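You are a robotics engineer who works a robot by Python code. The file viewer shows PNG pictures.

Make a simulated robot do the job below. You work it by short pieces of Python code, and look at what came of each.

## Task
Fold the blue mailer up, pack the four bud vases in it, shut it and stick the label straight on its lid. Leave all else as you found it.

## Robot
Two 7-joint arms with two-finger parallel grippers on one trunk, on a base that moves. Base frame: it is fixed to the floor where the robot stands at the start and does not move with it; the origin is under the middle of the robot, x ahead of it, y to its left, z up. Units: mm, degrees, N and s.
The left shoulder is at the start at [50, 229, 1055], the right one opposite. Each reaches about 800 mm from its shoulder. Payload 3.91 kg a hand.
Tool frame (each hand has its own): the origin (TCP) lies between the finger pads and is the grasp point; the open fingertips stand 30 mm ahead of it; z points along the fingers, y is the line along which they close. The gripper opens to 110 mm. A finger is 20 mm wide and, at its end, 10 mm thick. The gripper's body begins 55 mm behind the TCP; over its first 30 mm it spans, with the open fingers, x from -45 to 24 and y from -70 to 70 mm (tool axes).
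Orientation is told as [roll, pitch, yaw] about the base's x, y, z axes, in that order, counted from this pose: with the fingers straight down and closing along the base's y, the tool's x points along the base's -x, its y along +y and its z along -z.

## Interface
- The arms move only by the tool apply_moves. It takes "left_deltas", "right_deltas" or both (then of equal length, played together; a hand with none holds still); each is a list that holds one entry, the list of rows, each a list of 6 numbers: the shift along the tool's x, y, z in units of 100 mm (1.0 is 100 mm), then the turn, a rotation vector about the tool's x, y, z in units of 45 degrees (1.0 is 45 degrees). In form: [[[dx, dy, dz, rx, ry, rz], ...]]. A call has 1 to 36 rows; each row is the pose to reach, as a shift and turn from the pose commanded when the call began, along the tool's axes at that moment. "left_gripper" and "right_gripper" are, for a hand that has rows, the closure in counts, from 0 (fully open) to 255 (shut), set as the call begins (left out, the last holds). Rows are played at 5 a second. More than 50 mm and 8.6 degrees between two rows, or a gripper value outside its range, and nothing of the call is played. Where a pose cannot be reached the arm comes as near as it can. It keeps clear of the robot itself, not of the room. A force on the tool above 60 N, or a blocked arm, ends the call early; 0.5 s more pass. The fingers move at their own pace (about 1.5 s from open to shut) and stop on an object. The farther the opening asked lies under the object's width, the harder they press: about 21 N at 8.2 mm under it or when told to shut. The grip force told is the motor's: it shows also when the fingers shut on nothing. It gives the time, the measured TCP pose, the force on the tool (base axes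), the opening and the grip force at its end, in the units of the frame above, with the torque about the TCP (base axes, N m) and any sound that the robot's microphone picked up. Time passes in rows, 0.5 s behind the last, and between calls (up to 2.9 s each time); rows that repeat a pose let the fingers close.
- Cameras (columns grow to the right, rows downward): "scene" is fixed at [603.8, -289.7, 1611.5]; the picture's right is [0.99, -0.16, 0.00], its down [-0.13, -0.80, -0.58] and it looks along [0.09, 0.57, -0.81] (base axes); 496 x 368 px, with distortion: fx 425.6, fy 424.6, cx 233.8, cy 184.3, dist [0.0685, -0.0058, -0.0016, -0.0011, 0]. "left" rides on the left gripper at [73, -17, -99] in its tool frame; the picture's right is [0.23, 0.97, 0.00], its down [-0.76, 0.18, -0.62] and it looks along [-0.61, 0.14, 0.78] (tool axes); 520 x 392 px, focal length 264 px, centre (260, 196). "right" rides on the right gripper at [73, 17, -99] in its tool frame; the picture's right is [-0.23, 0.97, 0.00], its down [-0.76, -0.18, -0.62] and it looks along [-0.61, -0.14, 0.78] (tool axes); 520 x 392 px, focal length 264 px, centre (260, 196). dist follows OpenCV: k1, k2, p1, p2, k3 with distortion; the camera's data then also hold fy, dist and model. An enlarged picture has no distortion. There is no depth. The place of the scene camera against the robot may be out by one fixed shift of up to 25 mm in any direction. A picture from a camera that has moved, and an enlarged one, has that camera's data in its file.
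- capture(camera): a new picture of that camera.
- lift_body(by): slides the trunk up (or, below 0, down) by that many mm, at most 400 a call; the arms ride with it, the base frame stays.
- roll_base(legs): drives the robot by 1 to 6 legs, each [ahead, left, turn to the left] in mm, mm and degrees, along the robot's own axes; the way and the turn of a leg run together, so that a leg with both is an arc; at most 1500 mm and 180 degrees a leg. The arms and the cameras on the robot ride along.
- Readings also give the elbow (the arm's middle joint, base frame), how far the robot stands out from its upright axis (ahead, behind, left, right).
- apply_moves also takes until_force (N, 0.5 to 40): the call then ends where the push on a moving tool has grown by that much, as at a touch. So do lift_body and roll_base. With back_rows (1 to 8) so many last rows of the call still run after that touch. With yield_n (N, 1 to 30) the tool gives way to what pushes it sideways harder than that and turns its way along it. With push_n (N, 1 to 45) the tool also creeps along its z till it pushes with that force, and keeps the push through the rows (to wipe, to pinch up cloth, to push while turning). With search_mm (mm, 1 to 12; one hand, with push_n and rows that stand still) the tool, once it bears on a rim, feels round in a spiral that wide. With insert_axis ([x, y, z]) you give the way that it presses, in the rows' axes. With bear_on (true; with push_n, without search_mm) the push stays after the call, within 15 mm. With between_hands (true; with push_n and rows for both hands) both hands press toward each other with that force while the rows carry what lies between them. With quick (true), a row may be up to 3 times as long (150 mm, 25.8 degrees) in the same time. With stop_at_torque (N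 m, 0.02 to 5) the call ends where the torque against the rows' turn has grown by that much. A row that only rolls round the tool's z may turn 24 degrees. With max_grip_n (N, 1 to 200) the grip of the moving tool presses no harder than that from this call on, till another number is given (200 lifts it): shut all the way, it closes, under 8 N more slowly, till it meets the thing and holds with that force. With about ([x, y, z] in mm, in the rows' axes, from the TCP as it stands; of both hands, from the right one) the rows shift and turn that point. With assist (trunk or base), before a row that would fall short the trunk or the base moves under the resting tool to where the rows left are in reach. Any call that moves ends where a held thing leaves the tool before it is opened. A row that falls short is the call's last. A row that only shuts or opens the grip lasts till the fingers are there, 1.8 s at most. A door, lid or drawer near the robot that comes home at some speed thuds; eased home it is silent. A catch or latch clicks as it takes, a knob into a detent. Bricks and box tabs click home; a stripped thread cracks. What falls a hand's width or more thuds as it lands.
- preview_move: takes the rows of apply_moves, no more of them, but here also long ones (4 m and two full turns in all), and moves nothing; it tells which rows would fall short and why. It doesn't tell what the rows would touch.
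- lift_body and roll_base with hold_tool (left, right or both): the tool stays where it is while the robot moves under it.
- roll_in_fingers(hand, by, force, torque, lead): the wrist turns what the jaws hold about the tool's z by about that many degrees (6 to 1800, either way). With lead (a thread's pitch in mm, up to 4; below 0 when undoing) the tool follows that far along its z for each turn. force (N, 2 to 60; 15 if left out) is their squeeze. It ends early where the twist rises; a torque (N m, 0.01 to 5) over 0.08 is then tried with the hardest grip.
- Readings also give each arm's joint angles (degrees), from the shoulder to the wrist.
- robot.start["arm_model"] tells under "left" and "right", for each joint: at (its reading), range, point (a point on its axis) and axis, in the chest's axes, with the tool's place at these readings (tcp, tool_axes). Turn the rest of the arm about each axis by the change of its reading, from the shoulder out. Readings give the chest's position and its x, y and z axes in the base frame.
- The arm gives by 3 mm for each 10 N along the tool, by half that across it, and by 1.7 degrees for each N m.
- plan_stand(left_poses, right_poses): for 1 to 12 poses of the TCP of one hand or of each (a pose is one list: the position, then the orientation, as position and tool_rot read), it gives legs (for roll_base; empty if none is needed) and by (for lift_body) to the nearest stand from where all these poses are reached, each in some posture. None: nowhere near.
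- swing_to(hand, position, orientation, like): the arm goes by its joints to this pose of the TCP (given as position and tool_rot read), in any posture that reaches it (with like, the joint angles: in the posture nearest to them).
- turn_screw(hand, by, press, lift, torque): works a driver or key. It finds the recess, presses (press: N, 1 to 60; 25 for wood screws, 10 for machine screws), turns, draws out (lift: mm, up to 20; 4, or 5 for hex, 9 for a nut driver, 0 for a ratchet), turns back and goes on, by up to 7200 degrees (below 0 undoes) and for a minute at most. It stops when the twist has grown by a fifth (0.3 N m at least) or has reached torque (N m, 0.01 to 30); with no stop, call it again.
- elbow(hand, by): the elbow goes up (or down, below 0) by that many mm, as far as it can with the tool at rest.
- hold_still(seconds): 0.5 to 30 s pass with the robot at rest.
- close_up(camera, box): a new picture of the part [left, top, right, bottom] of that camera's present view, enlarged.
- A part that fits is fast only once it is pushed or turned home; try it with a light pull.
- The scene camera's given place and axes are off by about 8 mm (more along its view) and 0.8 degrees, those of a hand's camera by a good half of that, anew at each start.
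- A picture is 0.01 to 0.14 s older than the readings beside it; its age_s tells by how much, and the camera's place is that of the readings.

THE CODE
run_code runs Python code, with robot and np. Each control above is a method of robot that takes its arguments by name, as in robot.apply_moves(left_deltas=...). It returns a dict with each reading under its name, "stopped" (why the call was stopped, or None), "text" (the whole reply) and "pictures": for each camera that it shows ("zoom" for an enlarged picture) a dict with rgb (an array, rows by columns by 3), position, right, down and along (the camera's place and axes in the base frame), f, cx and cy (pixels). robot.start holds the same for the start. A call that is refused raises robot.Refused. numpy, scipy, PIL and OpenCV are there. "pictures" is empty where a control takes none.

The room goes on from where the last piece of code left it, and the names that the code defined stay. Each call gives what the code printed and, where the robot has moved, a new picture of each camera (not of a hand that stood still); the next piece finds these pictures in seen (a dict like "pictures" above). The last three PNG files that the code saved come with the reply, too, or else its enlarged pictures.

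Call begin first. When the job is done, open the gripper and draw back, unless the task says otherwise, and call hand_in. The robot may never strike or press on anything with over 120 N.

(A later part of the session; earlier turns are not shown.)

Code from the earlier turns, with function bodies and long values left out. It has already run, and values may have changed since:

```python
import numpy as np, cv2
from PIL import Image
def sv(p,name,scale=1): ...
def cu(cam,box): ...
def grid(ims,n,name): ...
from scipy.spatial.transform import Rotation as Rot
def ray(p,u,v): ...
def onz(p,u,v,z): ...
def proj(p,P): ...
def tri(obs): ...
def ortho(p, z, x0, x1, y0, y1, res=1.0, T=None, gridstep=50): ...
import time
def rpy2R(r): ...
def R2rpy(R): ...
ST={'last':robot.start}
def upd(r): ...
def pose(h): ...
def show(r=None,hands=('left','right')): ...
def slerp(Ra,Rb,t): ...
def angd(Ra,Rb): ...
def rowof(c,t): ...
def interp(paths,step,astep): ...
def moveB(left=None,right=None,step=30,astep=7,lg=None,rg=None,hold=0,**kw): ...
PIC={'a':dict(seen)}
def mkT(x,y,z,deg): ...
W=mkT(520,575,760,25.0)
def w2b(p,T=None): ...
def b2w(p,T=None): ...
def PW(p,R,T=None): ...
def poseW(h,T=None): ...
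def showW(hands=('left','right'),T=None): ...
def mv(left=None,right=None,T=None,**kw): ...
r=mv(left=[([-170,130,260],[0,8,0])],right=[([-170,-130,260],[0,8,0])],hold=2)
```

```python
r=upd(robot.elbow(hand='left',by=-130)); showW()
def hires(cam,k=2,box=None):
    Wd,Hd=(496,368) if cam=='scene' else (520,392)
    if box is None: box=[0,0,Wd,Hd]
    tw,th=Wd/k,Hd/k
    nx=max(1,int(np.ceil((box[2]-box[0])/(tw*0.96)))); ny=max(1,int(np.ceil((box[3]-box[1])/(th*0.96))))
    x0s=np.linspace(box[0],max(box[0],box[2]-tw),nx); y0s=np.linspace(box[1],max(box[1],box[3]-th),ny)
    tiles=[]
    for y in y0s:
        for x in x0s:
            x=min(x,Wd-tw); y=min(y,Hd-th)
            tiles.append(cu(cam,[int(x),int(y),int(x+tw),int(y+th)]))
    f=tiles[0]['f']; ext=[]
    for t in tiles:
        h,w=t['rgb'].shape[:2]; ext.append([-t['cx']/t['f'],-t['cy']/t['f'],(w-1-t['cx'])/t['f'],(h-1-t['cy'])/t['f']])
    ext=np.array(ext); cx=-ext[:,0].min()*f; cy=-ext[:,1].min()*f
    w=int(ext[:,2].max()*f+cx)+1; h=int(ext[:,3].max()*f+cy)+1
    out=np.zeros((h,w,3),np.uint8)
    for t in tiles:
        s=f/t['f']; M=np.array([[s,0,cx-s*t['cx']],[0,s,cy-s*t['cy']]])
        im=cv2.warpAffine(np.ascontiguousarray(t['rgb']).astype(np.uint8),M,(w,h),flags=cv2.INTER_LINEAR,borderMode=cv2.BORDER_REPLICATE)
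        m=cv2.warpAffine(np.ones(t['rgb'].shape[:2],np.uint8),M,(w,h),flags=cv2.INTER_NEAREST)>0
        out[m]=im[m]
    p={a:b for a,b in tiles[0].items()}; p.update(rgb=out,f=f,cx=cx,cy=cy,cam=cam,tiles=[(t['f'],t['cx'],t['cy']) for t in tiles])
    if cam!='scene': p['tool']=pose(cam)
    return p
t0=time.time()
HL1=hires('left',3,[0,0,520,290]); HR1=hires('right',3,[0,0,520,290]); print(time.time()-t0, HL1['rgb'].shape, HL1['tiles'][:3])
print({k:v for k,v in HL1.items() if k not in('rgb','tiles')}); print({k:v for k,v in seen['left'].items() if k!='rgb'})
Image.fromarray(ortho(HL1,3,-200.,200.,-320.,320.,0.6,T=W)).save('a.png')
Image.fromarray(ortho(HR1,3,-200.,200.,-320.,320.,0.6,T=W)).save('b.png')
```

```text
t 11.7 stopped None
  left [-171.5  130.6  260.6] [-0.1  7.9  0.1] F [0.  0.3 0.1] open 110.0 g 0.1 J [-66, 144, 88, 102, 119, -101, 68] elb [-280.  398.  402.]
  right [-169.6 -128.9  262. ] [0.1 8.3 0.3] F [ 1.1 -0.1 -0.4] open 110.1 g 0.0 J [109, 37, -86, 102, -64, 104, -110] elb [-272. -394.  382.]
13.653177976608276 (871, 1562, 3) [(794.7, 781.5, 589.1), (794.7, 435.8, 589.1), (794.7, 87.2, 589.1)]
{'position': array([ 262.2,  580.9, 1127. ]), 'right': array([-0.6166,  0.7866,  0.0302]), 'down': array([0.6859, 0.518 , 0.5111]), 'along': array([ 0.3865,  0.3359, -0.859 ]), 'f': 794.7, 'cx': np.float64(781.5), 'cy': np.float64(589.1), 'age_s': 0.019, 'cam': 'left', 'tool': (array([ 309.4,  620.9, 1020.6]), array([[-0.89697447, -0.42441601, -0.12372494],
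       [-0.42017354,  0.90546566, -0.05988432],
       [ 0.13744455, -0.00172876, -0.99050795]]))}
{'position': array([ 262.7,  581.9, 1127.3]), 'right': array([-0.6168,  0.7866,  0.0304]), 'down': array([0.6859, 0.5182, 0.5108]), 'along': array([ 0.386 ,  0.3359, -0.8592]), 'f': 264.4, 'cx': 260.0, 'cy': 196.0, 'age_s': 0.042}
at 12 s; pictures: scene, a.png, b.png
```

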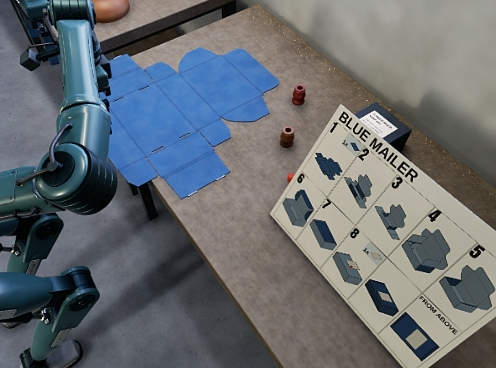

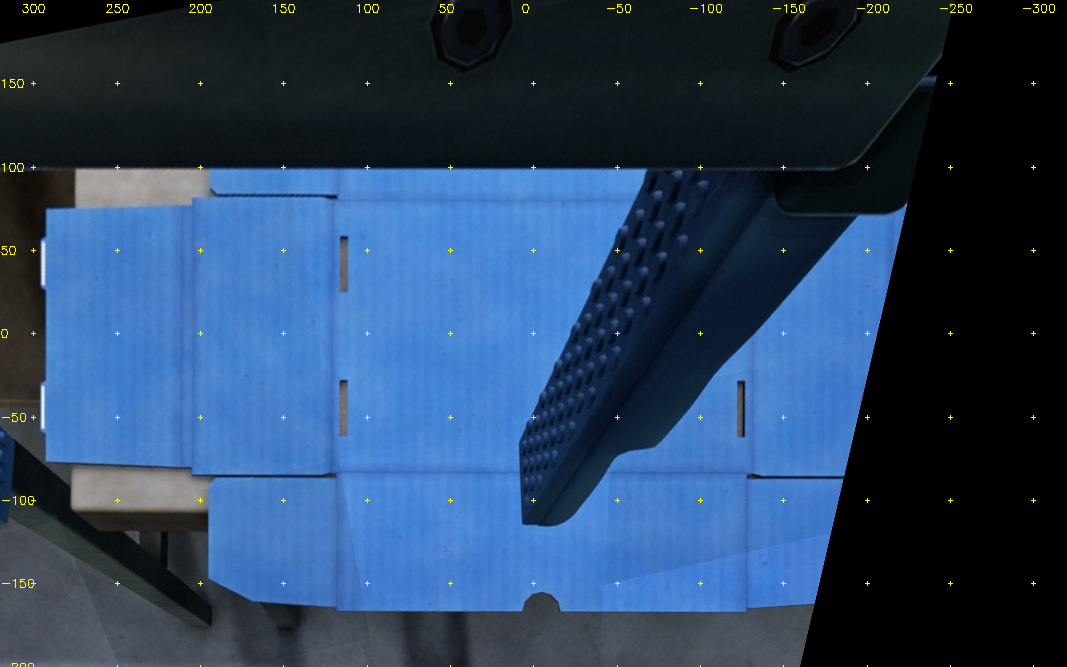

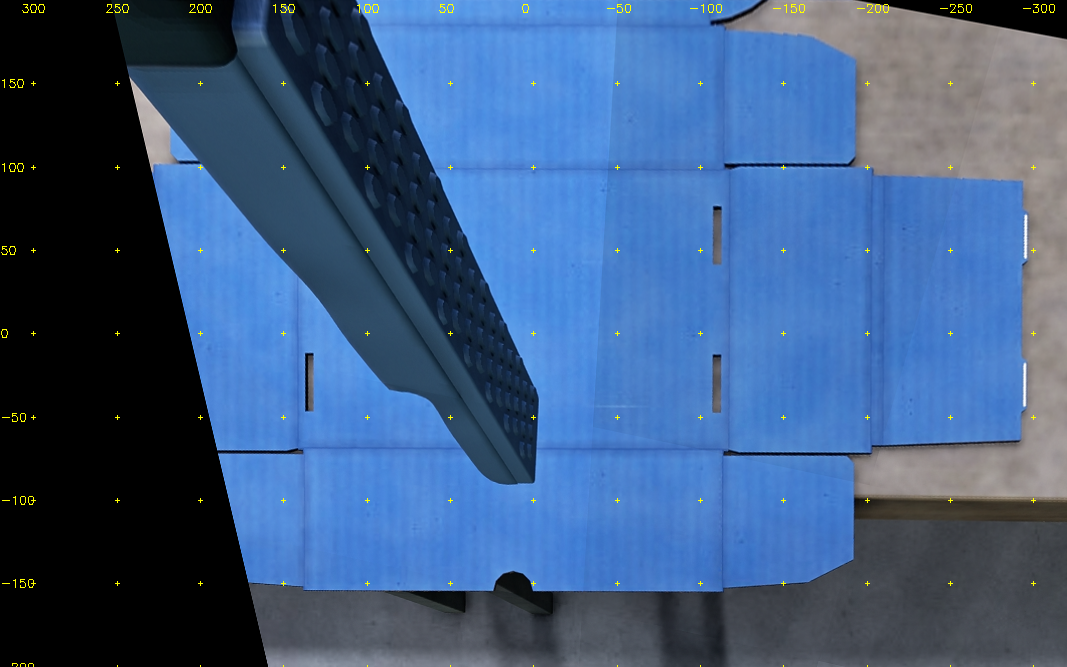

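```python
AM=robot.start['arm_model']
def fk(h,q,chest=None):
    m=AM[h]; R=np.eye(3); t=np.zeros(3); pts=[]
    for i in range(7):
        a=np.array(m['axis'][i]); a=a/np.linalg.norm(a); c=np.array(m['point'][i])
        pts.append(R@c+t)
        Ri=Rot.from_rotvec(a*np.radians(q[i]-m['at'][i])).as_matrix()
        t=R@(c-Ri@c)+t; R=R@Ri
    p=R@np.array(m['tcp'])+t; Rt=R@np.array(m['tool_axes']).T
    if chest is None: chest=(np.array(ST['last']['chest position']),np.array(ST['last']['chest axes']).T)
    cp,cR=chest
    return cR@p+cp, cR@Rt, np.array(pts)@cR.T+cp
for h in ('left','right'):
    p,R,pts=fk(h,ST['last'][h+'_joint angles']); print(p-pose(h)[0], angd(R,pose(h)[1])); 
    p,R,pts=fk(h,[0]*7,(np.zeros(3),np.eye(3))); print(p.round(0),R.round(2),pts.round(0))
from scipy.optimize import least_squares
def ik(h,P,q0,chest=None,wq=0.02,margin=6):
    rg=np.array(AM[h]['range']); lo=rg[:,0]+margin; hi=rg[:,1]-margin
    q0=np.clip(np.array(q0,float),lo+.1,hi-.1)
    def f(q):
        p,R,_=fk(h,q,chest)
        return np.r_[p-P[0],np.degrees(Rot.from_matrix(R.T@P[1]).as_rotvec())*4,wq*(q-q0)]
    s=least_squares(f,q0,bounds=(lo,hi),max_nfev=60)
    return s.x,np.linalg.norm(s.fun[:6])
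for q0 in ([109,37,86,102,64,104,110],[109,37,-86,102,-64,104,-110],[109,37,-86,102,116,-104,70],[60,37,-40,102,100,-90,0]):
    q,e=ik('left',pose('left'),q0); print(q.round(0),e.round(1),b2w(fk('left',q)[2][3]).round(0))
```

```text
[-0.01148459  0.13124956  1.82954915] 0.04334327330441025
[  50.  229. -800.] [[-1. -0. -0.]
 [-0.  1.  0.]
 [ 0.  0. -1.]] [[  50.  165.    0.]
 [  50.  229.    0.]
 [  50.  229.  -93.]
 [  70.  229. -310.]
 [  50.  229. -406.]
 [  50.  229. -610.]
 [  50.  229. -665.]]
[ 0.80022345 -1.68879478  0.1439084 ] 0.20010608761162998
[  50. -229. -800.] [[-1.  0.  0.]
 [ 0.  1.  0.]
 [-0.  0. -1.]] [[  50. -165.    0.]
 [  50. -229.    0.]
 [  50. -229.  -93.]
 [  70. -229. -310.]
 [  50. -229. -406.]
 [  50. -229. -610.]
 [  50. -229. -665.]]
[134. -17. 141.  69.  44. 107. 154.] 156.2 [-290.  153.  493.]
[ 109.   36.  -86.  102.  -64.  104. -110.] 0.0 [-271.  396.  384.]
[ 109.   36.  -86.  102.  116. -104.   70.] 0.0 [-270.  396.  384.]
[ 103.   35.  -78.  102.  113. -109.   73.] 0.0 [-261.  393.  358.]
at 12 s; pictures: none, as the robot has not moved
```

```python
def swing(h,p,R,like=None,T=None):
    P=PW(p,R,T); a=dict(hand=h,position=[float(x) for x in P[0]],orientation=[float(x) for x in R2rpy(P[1])])
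    if like is not None: a['like']=[float(x) for x in like]
    return upd(robot.swing_to(**a))
r=mv(left=[([-170,230,330],[0,0,0])],right=[([-170,-230,300],[0,0,0])]); showW()
try:
    r=swing('left',[-170,230,330],[0,0,0],like=[109,36,-86,102,-64,104,-110]); print(r['text']); showW()
except robot.Refused as e: print('refused',e)
```

```text
t 13.1 stopped None
  left [-169.   229.9  330.8] [ 0.2  0.3 -0.4] F [-0.2 -1.1 -0.8] open 110.0 g 0.1 J [-43, 132, 71, 102, 124, -101, 52] elb [-362.  449.  451.]
  right [-169.6 -230.6  297.9] [ 0.2 -0.3 -0.1] F [-0.6 -0.3 -0.2] open 110.1 g 0.0 J [118, 53, -88, 107, -66, 107, -122] elb [-340. -462.  390.]
clock: 19.3
left_position: [270.0, 711.8, 1090.6]
left_tool_rot: [-0.1, 0.0, 24.9]
left_force: [1.4, -0.9, -0.1]
left_ft_torque: [0.0, 0.0, -0.01]
left_opening: 110.0
left_grasp_force: 0.1
left_joint angles: [124.8, 49.5, -92.6, 102.0, -62.0, 108.0, -123.8]
left_elbow: [18.2, 844.1, 1179.3]
right_position: [464.1, 294.0, 1057.4]
right_tool_rot: [0.2, -0.2, 25.0]
right_force: [0.0, 0.0, 0.6]
right_ft_torque: [0.0, 0.02, -0.02]
right_opening: 110.1
right_grasp_force: 0.0
right_joint angles: [117.8, 53.3, -88.3, 107.0, -66.5, 107.2, -121.9]
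right_elbow: [411.3, 13.7, 1150.8]
trunk travel left (down, up): [-276.0, 227.0]
robot x, y, heading: [5.0, 334.7, 25.4]
stands out: [446.0, 295.0, 515.0, 528.0]
chest position: [5.3, 336.6, 1057.3]
chest axes: [[0.9044, 0.4266, 0.0], [-0.4266, 0.9044, 0.0001], [0.0, -0.0001, 1.0]]
t 19.3 stopped None
  left [-168.8  229.6  330.6] [-0.1  0.  -0.1] F [ 0.9 -1.4 -0.1] open 110.0 g 0.1 J [125, 50, -93, 102, -62, 108, -124] elb [-341.  456.  419.]
  right [-169.4 -231.   297.4] [ 0.2 -0.2 -0. ] F [0.  0.  0.6] open 110.1 g 0.0 J [118, 53, -88, 107, -66, 107, -122] elb [-336. -463.  391.]
at 19 s; pictures: scene, right, left
```

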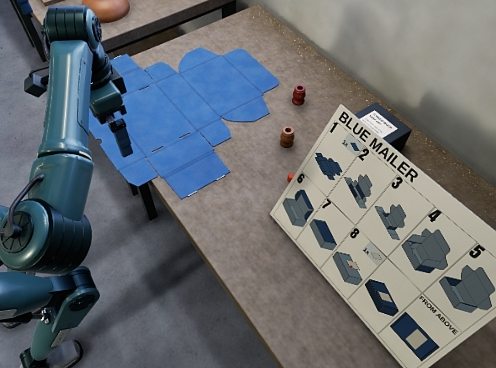

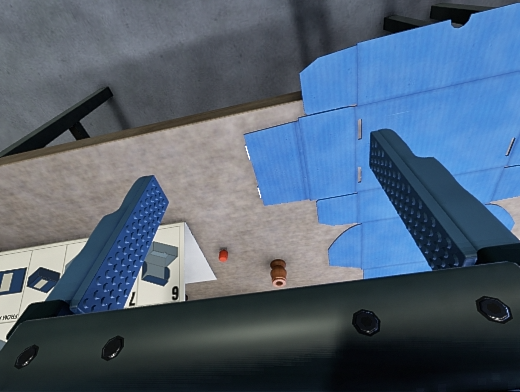

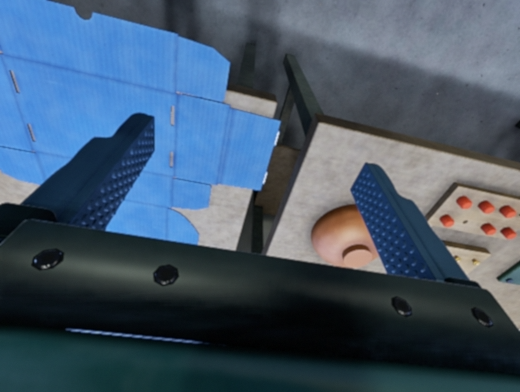

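```python
CAL=[]
def grab(h,k=2):
    p=hires(h,k,[0,0,520,330]); CAL.append(p); return p
grab('left');grab('right')
seq=[([-60,170,230],[0,0,-45],[-60,-170,230],[0,0,45]),
     ([20,170,200],[0,0,-90],[20,-170,200],[0,0,90]),
     ([-70,130,140],[0,0,0],[-70,-130,140],[0,0,0]),
     ([70,140,170],[0,10,30],[70,-140,170],[0,10,-30]),
     ([-60,140,300],[0,-15,0],[-60,-140,300],[0,-15,0])]
for a,b,c,d in seq:
    r=mv(left=[(a,b)],right=[(c,d)],hold=3); showW(); grab('left');grab('right')
grid([cv2.resize(p['rgb'],None,fx=0.4,fy=0.4,interpolation=cv2.INTER_AREA) for p in CAL],4,'a.png')
```

```text
t 21.6 stopped None
  left [-60.8 171.8 228.9] [  0.    0.  -44.9] F [-0.9 -0.5 -0.6] open 110.0 g 0.1 J [97, 33, -78, 84, -85, 106, -173] elb [-250.  383.  333.]
  right [ -61.7 -169.3  229.8] [-0.2  0.  44.8] F [-0.2  0.5  0.5] open 110.1 g 0.0 J [99, 35, -81, 85, -84, 105, -172] elb [-255. -386.  341.]
t 23.0 stopped None
  left [-62.1 171.8 229.4] [  0.   -0.1 -44.8] F [ 0.3  0.1 -0.6] open 110.0 g 0.0 J [99, 33, -78, 84, -84, 108, -172] elb [-255.  385.  327.]
  right [ -61.3 -171.   229.3] [ 0.1  0.  44.7] F [0.1 0.5 0.2] open 110.1 g 0.0 J [93, 33, -69, 85, -89, 112, -172] elb [-246. -380.  304.]
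t 25.1 stopped None
  left [-69.7 130.2 140.1] [ 0.4  0.2 -0.2] F [ 0.9  0.7 -0.5] open 110.0 g 0.2 J [94, 30, -87, 89, -87, 95, -122] elb [-242.  372.  305.]
  right [ -69.3 -128.7  139.7] [-0.3  0.2  0.2] F [ 0.2 -0.1  0. ] open 110.1 g 0.1 J [93, 32, -86, 90, -88, 96, -122] elb [-244. -372.  298.]
t 26.9 stopped None
  left [ 57.4 138.4 168.3] [-0.5  9.3 27.4] F [ 0.1 -0.8 -0.6] open 110.0 g 0.0 J [97, -3, -88, 8, -84, 104, -140] elb [-211.  198.  322.]
  right [  60.6 -140.7  167.8] [  0.5   9.5 -27.8] F [0.5 0.3 0.1] open 110.1 g 0.1 J [97, -3, -87, 7, -86, 104, -141] elb [-210. -191.  322.]
t 29.4 stopped None
  left [-59.8 139.9 300. ] [  0.3 -15.1   0.1] F [0.2 0.6 0.2] open 110.0 g 0.0 J [111, 31, -82, 88, -86, 101, -122] elb [-263.  377.  379.]
  right [ -60.5 -136.9  300.9] [  0.  -15.2  -0.2] F [0.2 0.5 0.7] open 110.1 g 0.1 J [110, 33, -81, 90, -86, 102, -122] elb [-262. -375.  381.]
at 29 s; pictures: scene, right, left, a.png
```

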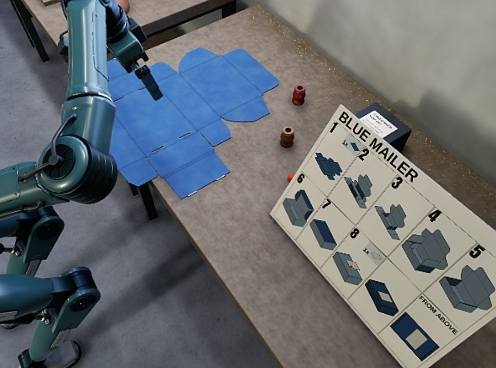

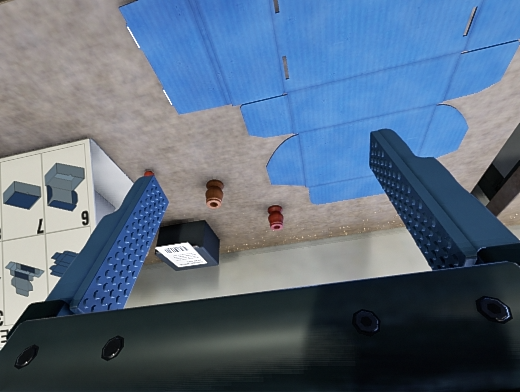

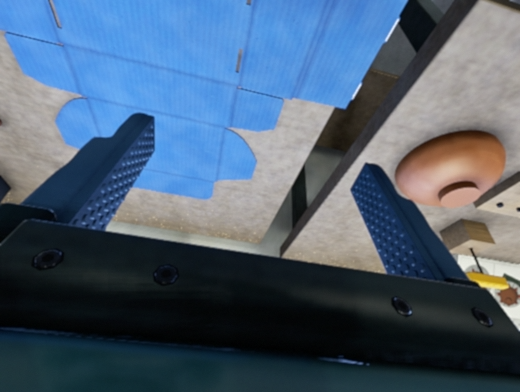

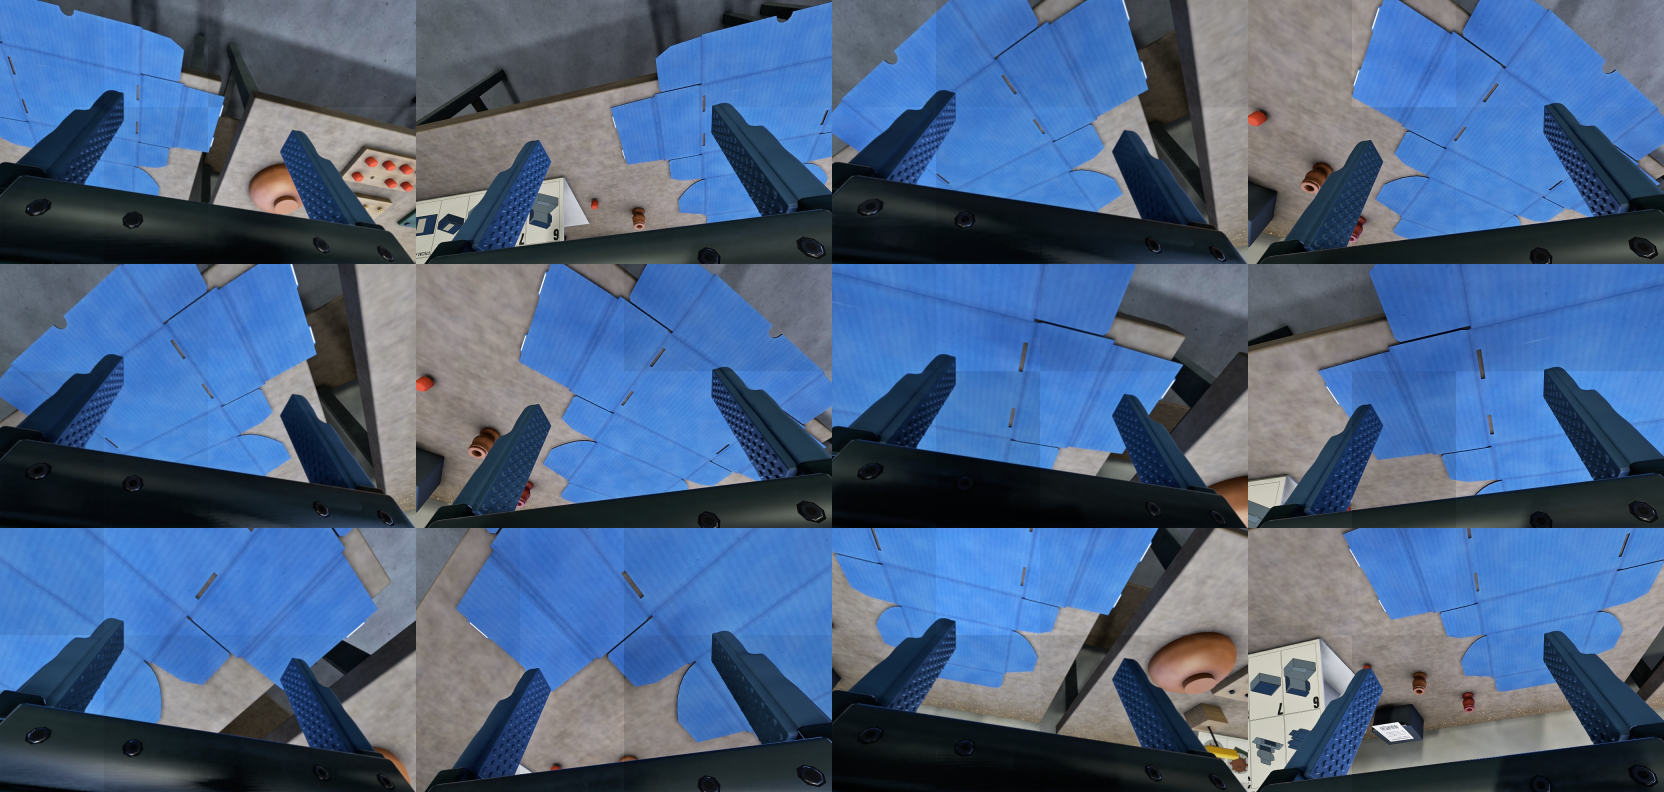

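```python
r=mv(right=[([-50,-345,110],[0,0,0])],rg=255,hold=3); showW(('right',))
def touch(h,target,R,f=3,step=3,T=None,**kw):
    a={h:[(target,R)]}
    r=mv(T=T,step=step,until_force=f,**a,**kw); return r
r=touch('right',[-50,-345,35],[0,0,0],3,4); showW(('right',)); print(r['text'][:200])
```

```text
t 32.0 stopped None
  right [ -51.4 -348.3  109.1] [-0.1  0.  -0.2] F [0.3 0.7 0.2] open 0.0 g 11.8 J [91, 56, -89, 84, -90, 92, -152] elb [-325. -473.  287.]
t 36.0 stopped stopped in row 18 (right hand): the force on the tool changed by as much as was asked; the commanded pose now lies on the row's line, as far along as the tool got
  right [ -49.5 -344.8   50.2] [-0.2 -0.1  0. ] F [ 0.3 -0.7  0.6] open 0.0 g 11.8 J [85, 55, -90, 83, -93, 85, -152] elb [-324. -473.  268.]
clock: 36.0
left_position: [406.5, 676.7, 1060.0]
left_tool_rot: [0.3, -15.1, 25.1]
left_force: [0.1, -0.2, 0.6]
left_ft_torque: [-0.01, 0.0, 0.0]
left_opening: 110.0
left_grasp_force: 0.0
left_joint
at 36 s; pictures: scene, right
```

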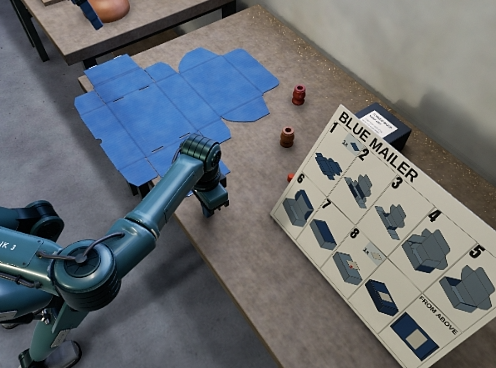

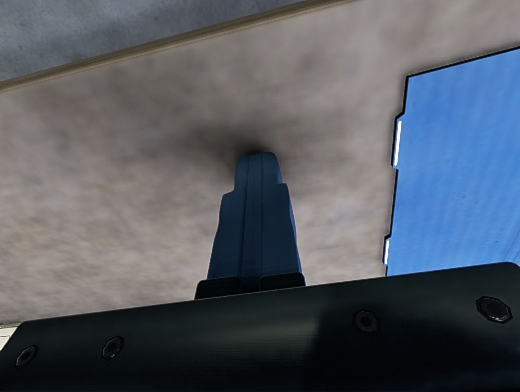

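```python
def F(h,T=None,sec=0.6):
    T=W if T is None else T
    r=upd(robot.hold_still(seconds=sec)); return (np.array(r[h+'_force'])@T[:3,:3]).round(1)
print(F('right'))
r=touch('right',[-50,-345,44],[0,0,0],6,1); print(poseW('right')[0],F('right'))
mv(right=[([-50,-345,62],[0,0,0]),([-20,-250,62],[0,0,0])],hold=2); grab('right')
r=touch('right',[-20,-250,44],[0,0,0],6,1); print(poseW('right')[0],F('right'))
mv(right=[([-20,-250,120],[0,0,0])],hold=1); showW()
```

```text
[-0.  -1.4  0.4]
[ -49.71415084 -345.1254601    50.2       ] [-0.6 -0.7  1. ]
[ -19.08262385 -251.27813965   52.3       ] [-0.7 -0.9  0.2]
t 45.6 stopped None
  left [-60.  140.1 300.1] [  0.3 -15.1   0.1] F [ 0.1  0.2 -1.1] open 110.0 g 0.0 J [110, 32, -82, 89, -86, 101, -122] elb [-264.  379.  383.]
  right [ -21.9 -249.3  121.5] [ 0.   0.  -0.1] F [-0.3 -0.1 -0.3] open 0.0 g 11.5 J [91, 42, -86, 79, -90, 94, -142] elb [-272. -418.  289.]
at 46 s; pictures: scene, right, 142_zoom.png, 143_zoom.png, 144_zoom.png
```

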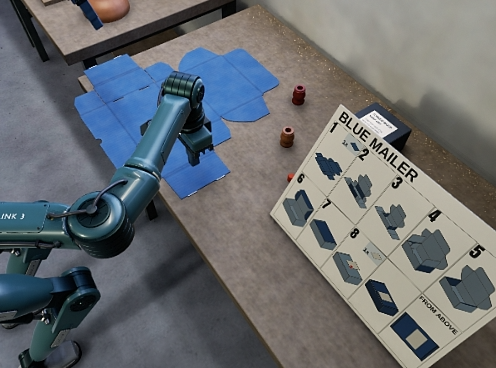

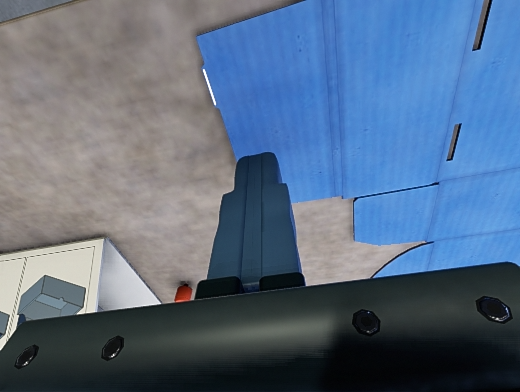

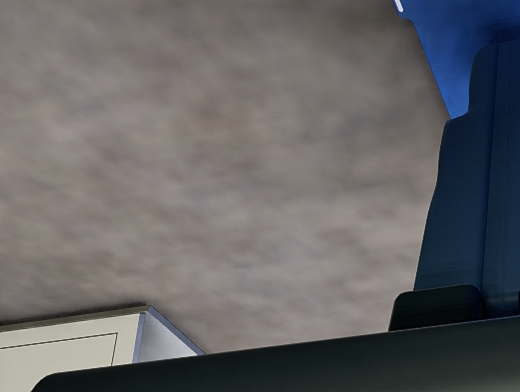

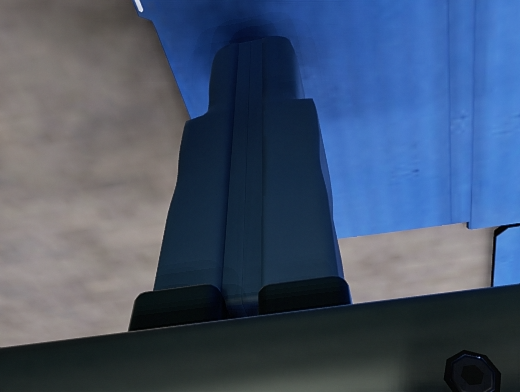

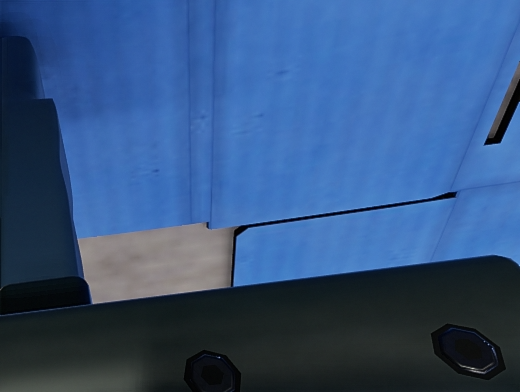

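```python
W=mkT(520,575,780,25.0)
mv(right=[([-200,-420,200],[0,0,0])],left=[([-200,250,250],[0,0,0])],rg=0,hold=2); showW()
HS0=hires('scene',4,[60,30,420,230])
Image.fromarray(ortho(HS0,2,-200.,460.,-320.,320.,0.6,T=W)).save('a.png')
```

```text
t 48.5 stopped None
  left [-199.4  250.7  250. ] [ 0.1 -0.4 -0. ] F [0.2 0.5 0.5] open 110.0 g 0.1 J [113, 58, -83, 114, -67, 109, -120] elb [-355.  487.  336.]
  right [-199.4 -421.5  198.7] [-0.   0.2  0. ] F [-0.4  0.2  0. ] open 109.8 g 0.0 J [100, 82, -77, 108, -81, 111, -152] elb [-458. -533.  276.]
at 49 s; pictures: scene, right, left, a.png
```

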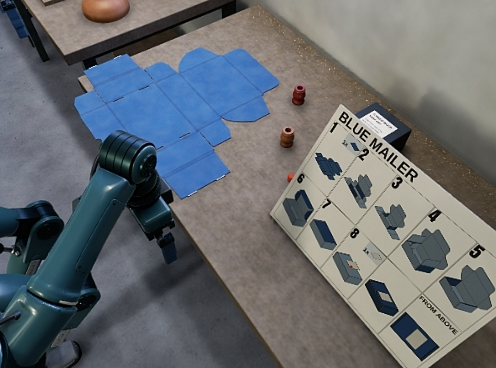

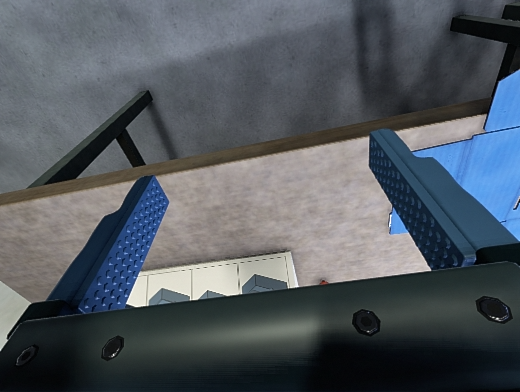

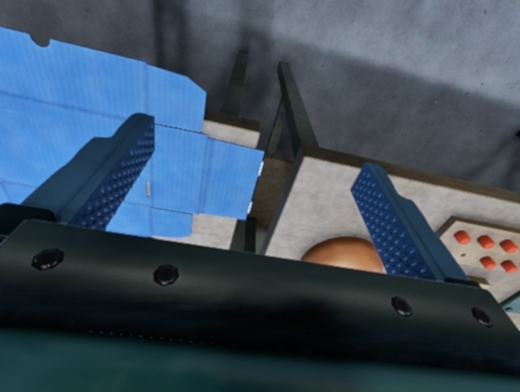

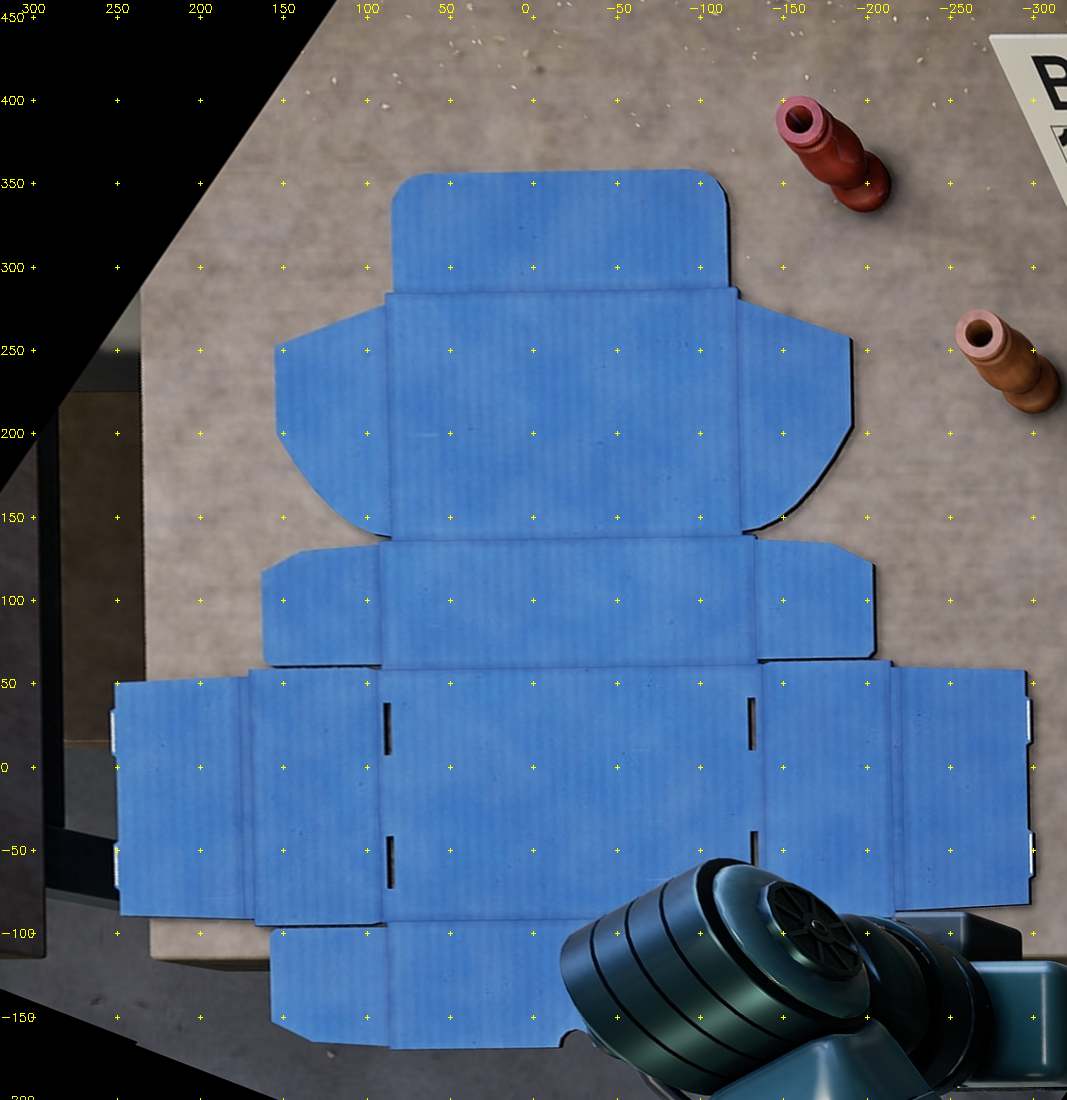

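```python
def px2w(c,r): return (460-r*0.6, 320-c*0.6)
LMpx=[(387,729),(390,862),(751,723),(115,684),(121,915),(1026,671),(1030,904),(262,572),(874,564),(275,347),(852,338),(386,293),(737,288),(272,1021),(390,1048),(249,670),(891,661),(255,924),(277,433),(852,425),(410,182),(710,177),(300,552),(832,544),(312,1041)]
LM=np.array([px2w(*a) for a in LMpx])
def blueness(rgb):
    f=rgb.astype(np.float32); return np.clip(((f[...,2]-f[...,0])/(f.sum(-1)+20)-0.08)/0.12,0,1)
def patch(p,xy,half,res=0.5,z=2):
    return ortho(p,z,xy[0]-half,xy[0]+half,xy[1]-half,xy[1]+half,res,T=W,gridstep=0)
OCC={'left':[[(0,200),(125,105),(162,108),(162,165),(112,225),(520,280),(520,392),(0,392)],[(345,185),(365,155),(400,165),(520,290),(385,280)]],
     'right':[[(0,330),(135,168),(165,170),(175,205),(135,300),(520,255),(520,392),(0,392)],[(362,125),(400,122),(445,155),(520,230),(520,270),(425,270),(362,170)]]}
def visible(p,P,m=0):
    uv=proj(p,P); h,w=p['rgb'].shape[:2]
    if not(0<uv[0]<w and 0<uv[1]<h): return False
    if p['cam']=='scene': return True
    u=(uv[0]-p['cx'])/p['f']*264.4+260; v=(uv[1]-p['cy'])/p['f']*264.4+196
    return all(cv2.pointPolygonTest(np.array(o,np.float32),(float(u),float(v)),True)<-m for o in OCC[p['cam']])
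views=[HL1,HR1]+CAL[:12]
def corrected(p,x):
    q=dict(p)
    Rc=np.array([p['right'],p['down'],p['along']]).T
    q['position']=np.array(p['position'])+Rc@x[:3]
    Rn=Rc@Rot.from_rotvec(np.radians(x[3:6])).as_matrix()
    q['right'],q['down'],q['along']=Rn[:,0],Rn[:,1],Rn[:,2]
    return q
def match(views,offs,search):
    obs=[]
    for vi,p in enumerate(views):
        for li,xy in enumerate(LM):
            c=offs(p,li); pp=c[0]; xy2=c[1]
            if not all(visible(pp,w2b([xy2[0]+a,xy2[1]+b,2])) for a in(-20,0,20) for b in (-20,0,20)): continue
            t=blueness(patch(HS0,xy,20)); s=blueness(patch(pp,xy2,20+search))
            m=cv2.matchTemplate(s,t,cv2.TM_CCOEFF_NORMED); _,mx,_,loc=cv2.minMaxLoc(m)
            if mx<0.8 or min(loc)==0 or max(loc)==m.shape[0]-1: continue
            P=[xy2[0]+search-loc[1]*0.5,xy2[1]+search-loc[0]*0.5,2]
            obs.append((vi,li,proj(pp,w2b(P)),mx))
    return obs
obs=match(views,lambda p,li:(p,LM[li]+[16,23]),14); print(len(obs))
def solve(obs):
    x0=np.r_[np.zeros(18),(LM+[16,23]).ravel()]
    sobs=proj(HS0,w2b(np.c_[LM,np.full(len(LM),2)]))
    def f(x):
        X={'left':x[:6],'right':x[6:12],'scene':x[12:18]}; L=w2b(np.c_[x[18:].reshape(-1,2),np.full(len(LM),2)])
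        vs=[corrected(p,X[p['cam']]) for p in views]; res=[]
        for vi,li,uv,mx in obs:
            d=np.linalg.norm(L[li]-vs[vi]['position']); res+=list((proj(vs[vi],L[li])-uv)/vs[vi]['f']*d/0.7)
        s=corrected(HS0,X['scene']); res+=list(((proj(s,L)-sobs)/s['f']*1100/0.5).ravel())
        res+=list(x[:12]/np.array([4,4,4,.5,.5,.5]*2))+list(x[12:18]/np.array([15,15,15,.8,.8,.8]))
        return np.array(res)
    s=least_squares(f,x0,loss='soft_l1'); return s
s=solve(obs); print(s.x[:18].round(2).reshape(3,6), np.sqrt(np.mean(s.fun[:2*len(obs)]**2))*0.7)
CX={'left':s.x[:6],'right':s.x[6:12],'scene':s.x[12:18]}; LM2=s.x[18:].reshape(-1,2)
obs=match(views,lambda p,li:(corrected(p,CX[p['cam']]),LM2[li]),5); print(len(obs))
s=solve(obs); print(s.x[:18].round(2).reshape(3,6), np.sqrt(np.mean(s.fun[:2*len(obs)]**2))*0.7)
CX={'left':s.x[:6],'right':s.x[6:12],'scene':s.x[12:18]}; LM2=s.x[18:].reshape(-1,2); print(LM2.round(1))
def C(p,cam=None): 
    q=corrected(p,CX[cam or p['cam']]); q['cam']=cam or p['cam']; return q
Image.fromarray(np.vstack([ortho(C(HL1),2,-170.,130.,-300.,300.,0.5,T=W),ortho(C(HR1),2,-170.,130.,-300.,300.,0.5,T=W)])).save('a.png')
```

```text
71
[[ -1.66   1.9    4.61  -0.04   0.32   0.18]
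 [ -0.64  -8.03   9.29   0.29   0.07  -0.38]
 [ -3.85 -10.66  -0.71   0.14  -0.34   0.97]] 0.465916938081177
85
[[-1.300e+00  2.220e+00  4.690e+00  1.000e-02  2.300e-01  1.000e-01]
 [-2.400e-01 -7.290e+00  8.160e+00  3.700e-01  2.000e-02 -2.700e-01]
 [-3.630e+00 -1.218e+01 -2.430e+00  6.000e-02 -3.300e-01  9.400e-01]] 0.5870280082558972
[[  29.2  116.3]
 [ -51.7  116.3]
 [  30.1 -107.8]
 [  59.4  283.2]
 [ -81.5  282.9]
 [  59.1 -276.3]
 [ -81.8 -276.7]
 [ 125.9  191.2]
 [ 125.8 -184.3]
 [ 261.6  179.4]
 [ 261.9 -173.4]
 [ 293.2  110.4]
 [ 292.7 -104.4]
 [-147.6  191. ]
 [-164.5  118.6]
 [  66.9  200. ]
 [  66.3 -194. ]
 [ -88.   200.6]
 [ 208.9  178.8]
 [ 209.3 -172.9]
 [ 359.8   94.2]
 [ 359.9  -88.9]
 [ 137.7  167.6]
 [ 137.5 -159.6]
 [-160.2  165.9]]
at 49 s; pictures: a.png
```

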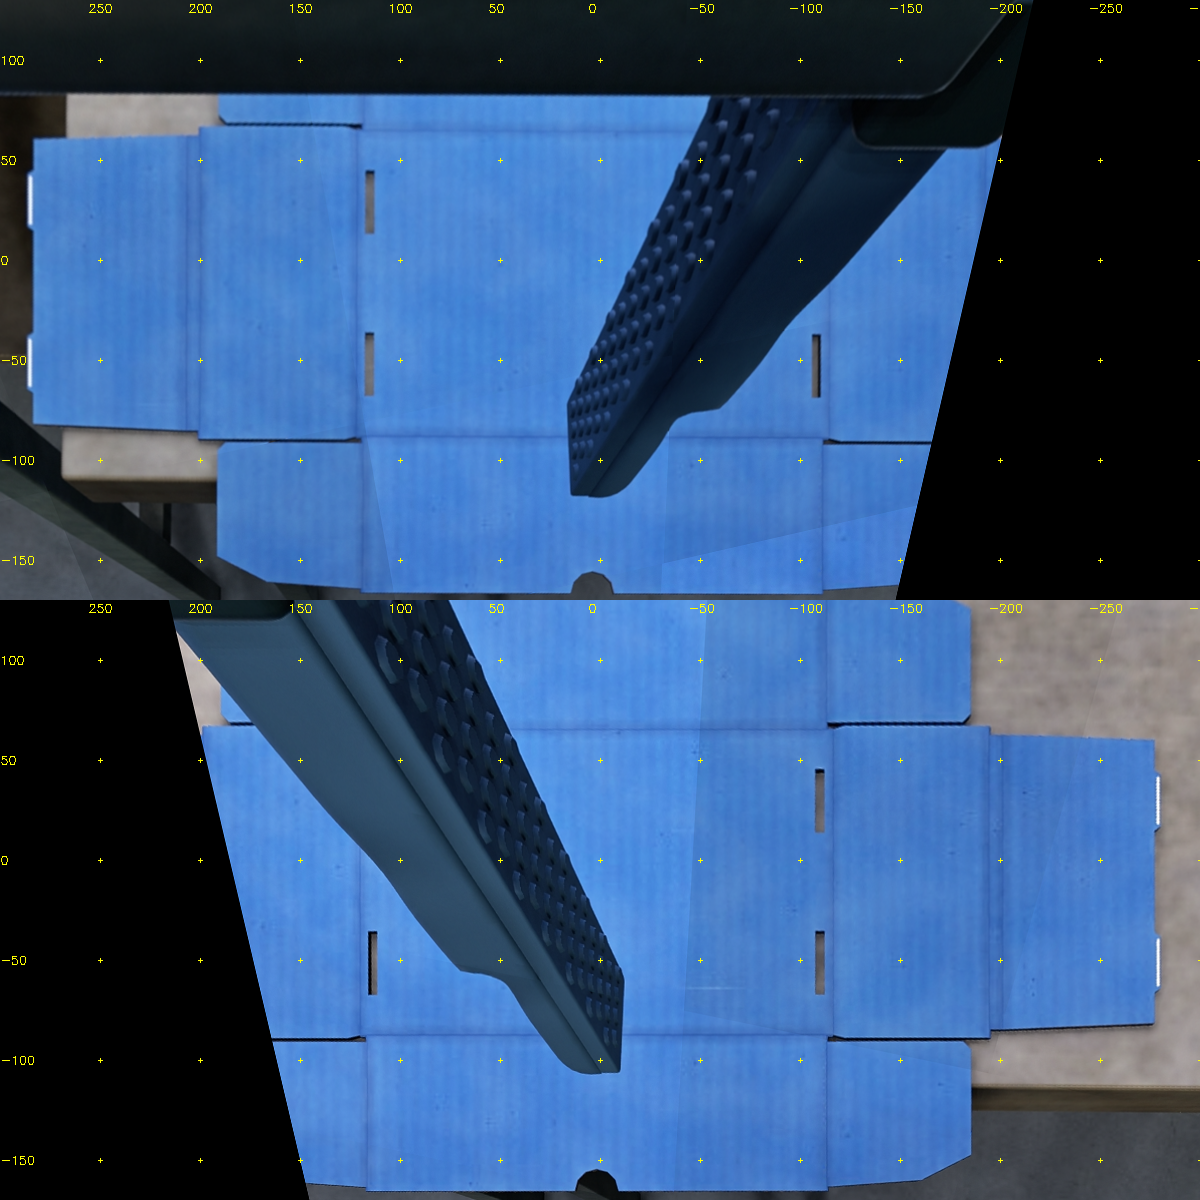

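```python
c=w2b([-11.2,3.3,0]); W=mkT(c[0],c[1],780,25.0)
Image.fromarray(ortho(C(HS0),2,-20.,400.,-300.,50.,0.33,T=W,gridstep=20)).save('a.png')
Image.fromarray(ortho(C(CAL[7]),2,-110.,110.,-300.,-80.,0.2,T=W,gridstep=20)).save('b.png')
showW()
```

```text
t 48.5 stopped None
  left [-188.2  247.4  250. ] [ 0.1 -0.4 -0. ] F [0.2 0.5 0.5] open 110.0 g 0.1 J [113, 58, -83, 114, -67, 109, -120] elb [-343.  484.  336.]
  right [-188.2 -424.8  198.7] [-0.   0.2  0. ] F [-0.4  0.2  0. ] open 109.8 g 0.0 J [100, 82, -77, 108, -81, 111, -152] elb [-447. -536.  276.]
at 49 s; pictures: a.png, b.png
```

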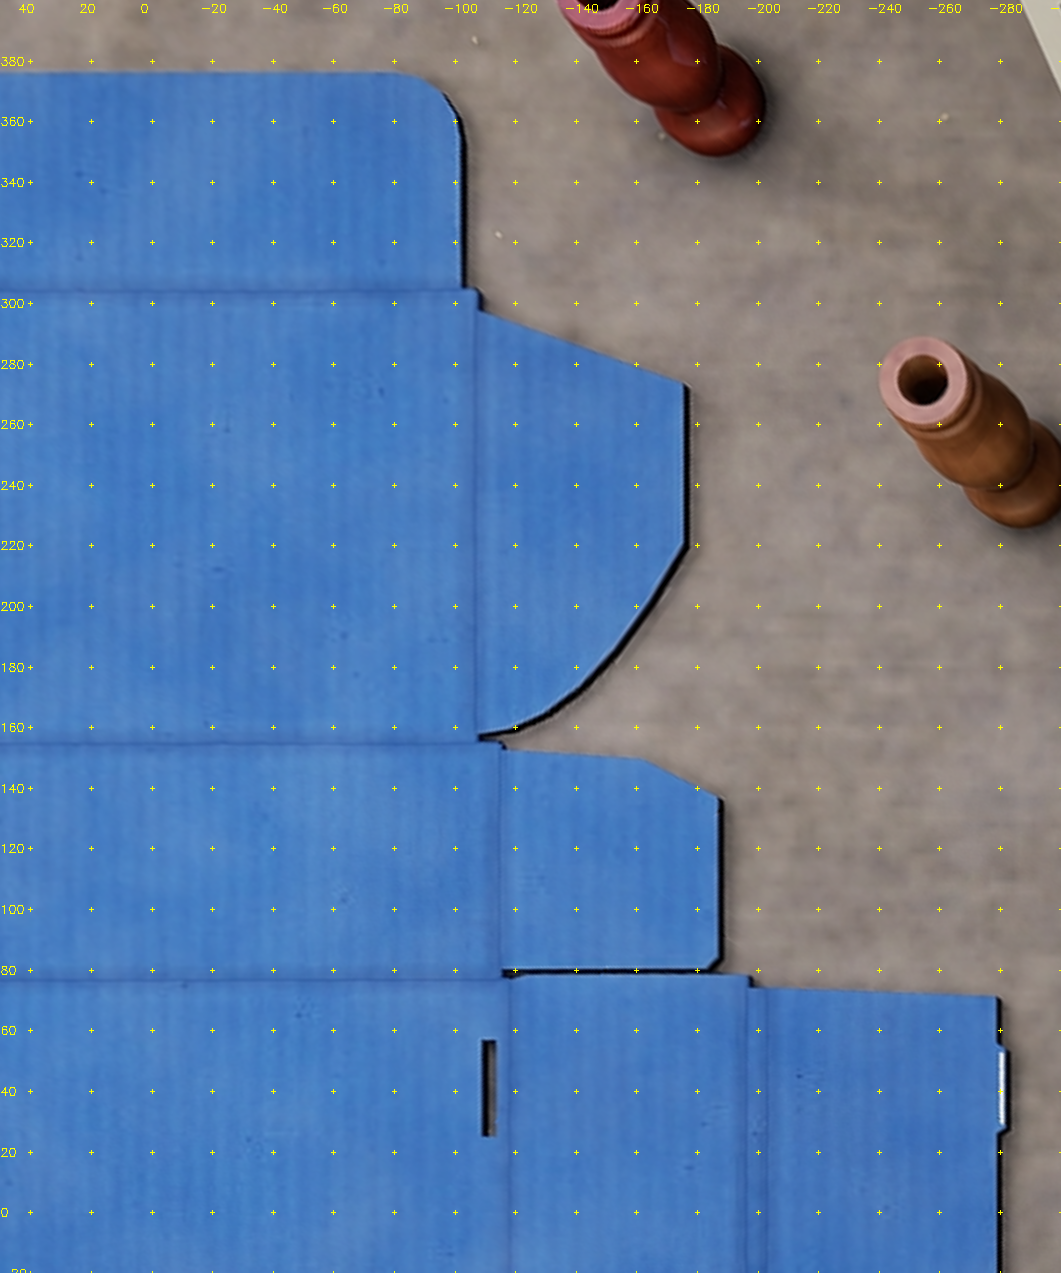

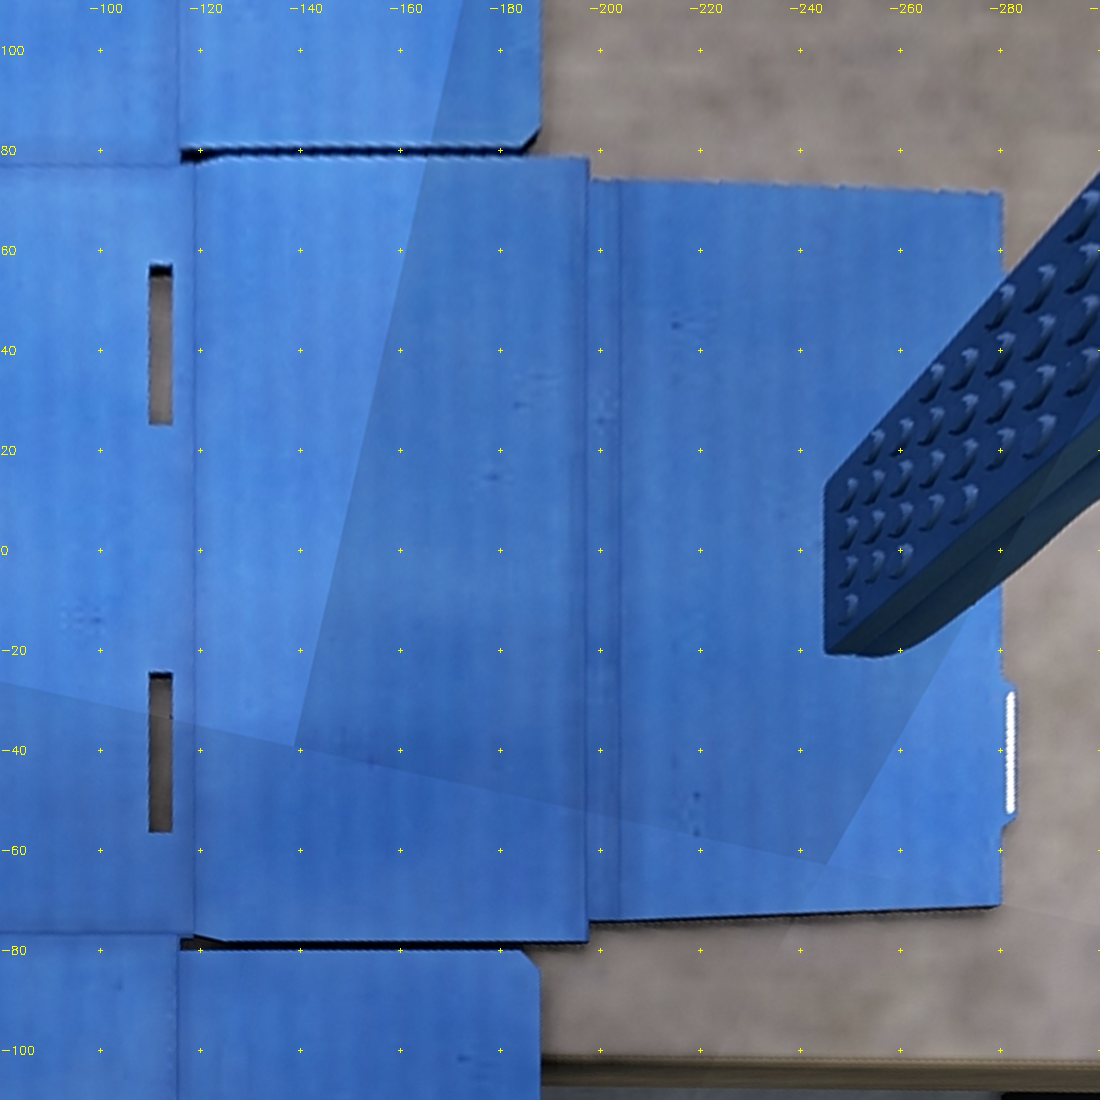

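```python
def Rax(ax,deg): return Rot.from_euler(ax,deg,degrees=True).as_matrix()
def toolR(z,x):
    z=np.array(z,float); z/=np.linalg.norm(z); x=np.array(x,float); x=x-z*(x@z); x/=np.linalg.norm(x)
    return np.c_[x,np.cross(z,x),z]
def chestAt(dx=0,dy=0,dz=0):
    cp=np.array(ST['last']['chest position'],float); cR=np.array(ST['last']['chest axes']).T
    return cp+W[:3,:3]@np.array([dx,dy,dz]),cR
def ikpath(h,path,q0=None,chest=None,T=None,pr=True):
    q=ST['last'][h+'_joint angles'] if q0 is None else q0; out=[]
    for p,R in path:
        q,e=ik(h,PW(p,R,T),q,chest); pts=fk(h,q,chest)[2]
        if pr: print('  ',np.round(p).astype(int),q.round(0).astype(int),'err',round(e,1),'elb',b2w(pts[3]).round(0),'wr',b2w(pts[5]).round(0))
        out.append((q,e))
    return out
print(b2w(ST['last']['chest position']))
HF=np.array([-76.7,0,1.2])
def frontpose(a,camy,y=-55,d=62):
    Rr=Rax('y',a); return HF+Rr@np.array([-d,y,0]), Rr@toolR([1,0,0],[0,camy,0])
for camy in (1,-1):
  for dz in (0,120):
    print(camy,dz)
    ikpath('right',[frontpose(a,camy) for a in (90,120,90,60,30,0)],q0=[90,40,-80,90,-90,90,-120+90*camy],chest=chestAt(dz=dz))
```

```text
[-555.14082518   -1.59420522  263.1       ]
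1 0
   [-77 -55  63] [ 86  22 -87  89 -93  92 -22] err 0.0 elb [-209. -325.  245.] wr [-77. -55. 253.]
   [-46 -55  55] [ 86   4 -91  43 -72 109 -48] err 0.0 elb [-194. -230.  241.] wr [ 49. -55. 219.]
   [-77 -55  63] [ 88  22 -89  89 -92  90 -22] err 0.0 elb [-209. -325.  253.] wr [-77. -55. 253.]
   [-108  -55   55] [  86   28  -94  117 -126   87    2] err 0.0 elb [-220. -355.  240.] wr [-203.  -55.  219.]
   [-130  -55   32] [  98   14 -127  128 -158   94   40] err 0.0 elb [-200. -289.  291.] wr [-295.  -55.  127.]
   [-139  -55    1] [  97   -7 -141  117 -158  109   61] err 55.8 elb [-199. -176.  286.] wr [-313.  -20.   55.]
1 120
   [-77 -55  63] [  75   20  -93   84 -103   81  -24] err 0.0 elb [-216. -316.  305.] wr [-77. -55. 253.]
   [-46 -55  55] [ 72  -4 -84  26 -89 103 -59] err 0.1 elb [-211. -189.  291.] wr [ 49. -55. 219.]
   [-77 -55  63] [  68   20  -83   84 -110   87  -26] err 0.0 elb [-226. -315.  274.] wr [-77. -55. 253.]
   [-108  -55   55] [  61   27  -90  109 -148   84   -4] err 0.0 elb [-252. -350.  247.] wr [-203.  -55.  219.]
   [-130  -55   32] [  89    0 -141  111 -158   88   54] err 19.3 elb [-195. -217.  361.] wr [-290.  -36.  140.]
   [-139  -55    1] [  77  -10 -141   96 -158  109   58] err 95.1 elb [-213. -162.  300.] wr [-310.   21.   83.]
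-1 0
   [-77 -55  63] [ 121   12 -132  110  -90   49 -166] err 91.3 elb [-234. -279.  409.] wr [-170.  -51.  225.]
   [-46 -55  55] [  74   17  -69   88  -86  109 -166] err 165.1 elb [-212. -301.  185.] wr [-76. -43. 259.]
   [-77 -55  63] [ 121   12 -132  110  -90   49 -166] err 91.3 elb [-234. -279.  409.] wr [-170.  -51.  225.]
   [-108  -55   55] [ 124   11 -134  117 -109   51 -158] err 0.0 elb [-241. -273.  423.] wr [-203.  -55.  219.]
   [-130  -55   32] [ 111    1 -139  128 -149   85 -122] err 0.0 elb [-210. -222.  362.] wr [-295.  -55.  127.]
   [-139  -55    1] [  97   -7 -141  117 -158  109 -119] err 55.7 elb [-199. -176.  286.] wr [-313.  -20.   55.]
-1 120
   [-77 -55  63] [ 108    6 -141  101  -98   38 -166] err 69.4 elb [-205. -248.  466.] wr [-153.  -57.  239.]
   [-46 -55  55] [  94   15 -121   95  -90   59 -166] err 177.6 elb [-200. -292.  392.] wr [-131.  -41.  242.]
   [-77 -55  63] [ 108    6 -141  101  -98   38 -166] err 69.4 elb [-205. -248.  466.] wr [-153.  -57.  239.]
   [-108  -55   55] [ 105    6 -140  109 -129   51 -145] err 0.0 elb [-201. -247.  450.] wr [-203.  -55.  219.]
   [-130  -55   32] [  89    0 -141  111 -158   88 -126] err 19.2 elb [-195. -217.  361.] wr [-290.  -36.  140.]
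   [-139  -55    1] [  77  -10 -141   96 -158  109 -122] err 95.1 elb [-213. -162.  300.] wr [-310.   21.   83.]
at 49 s; pictures: none, as the robot has not moved
```

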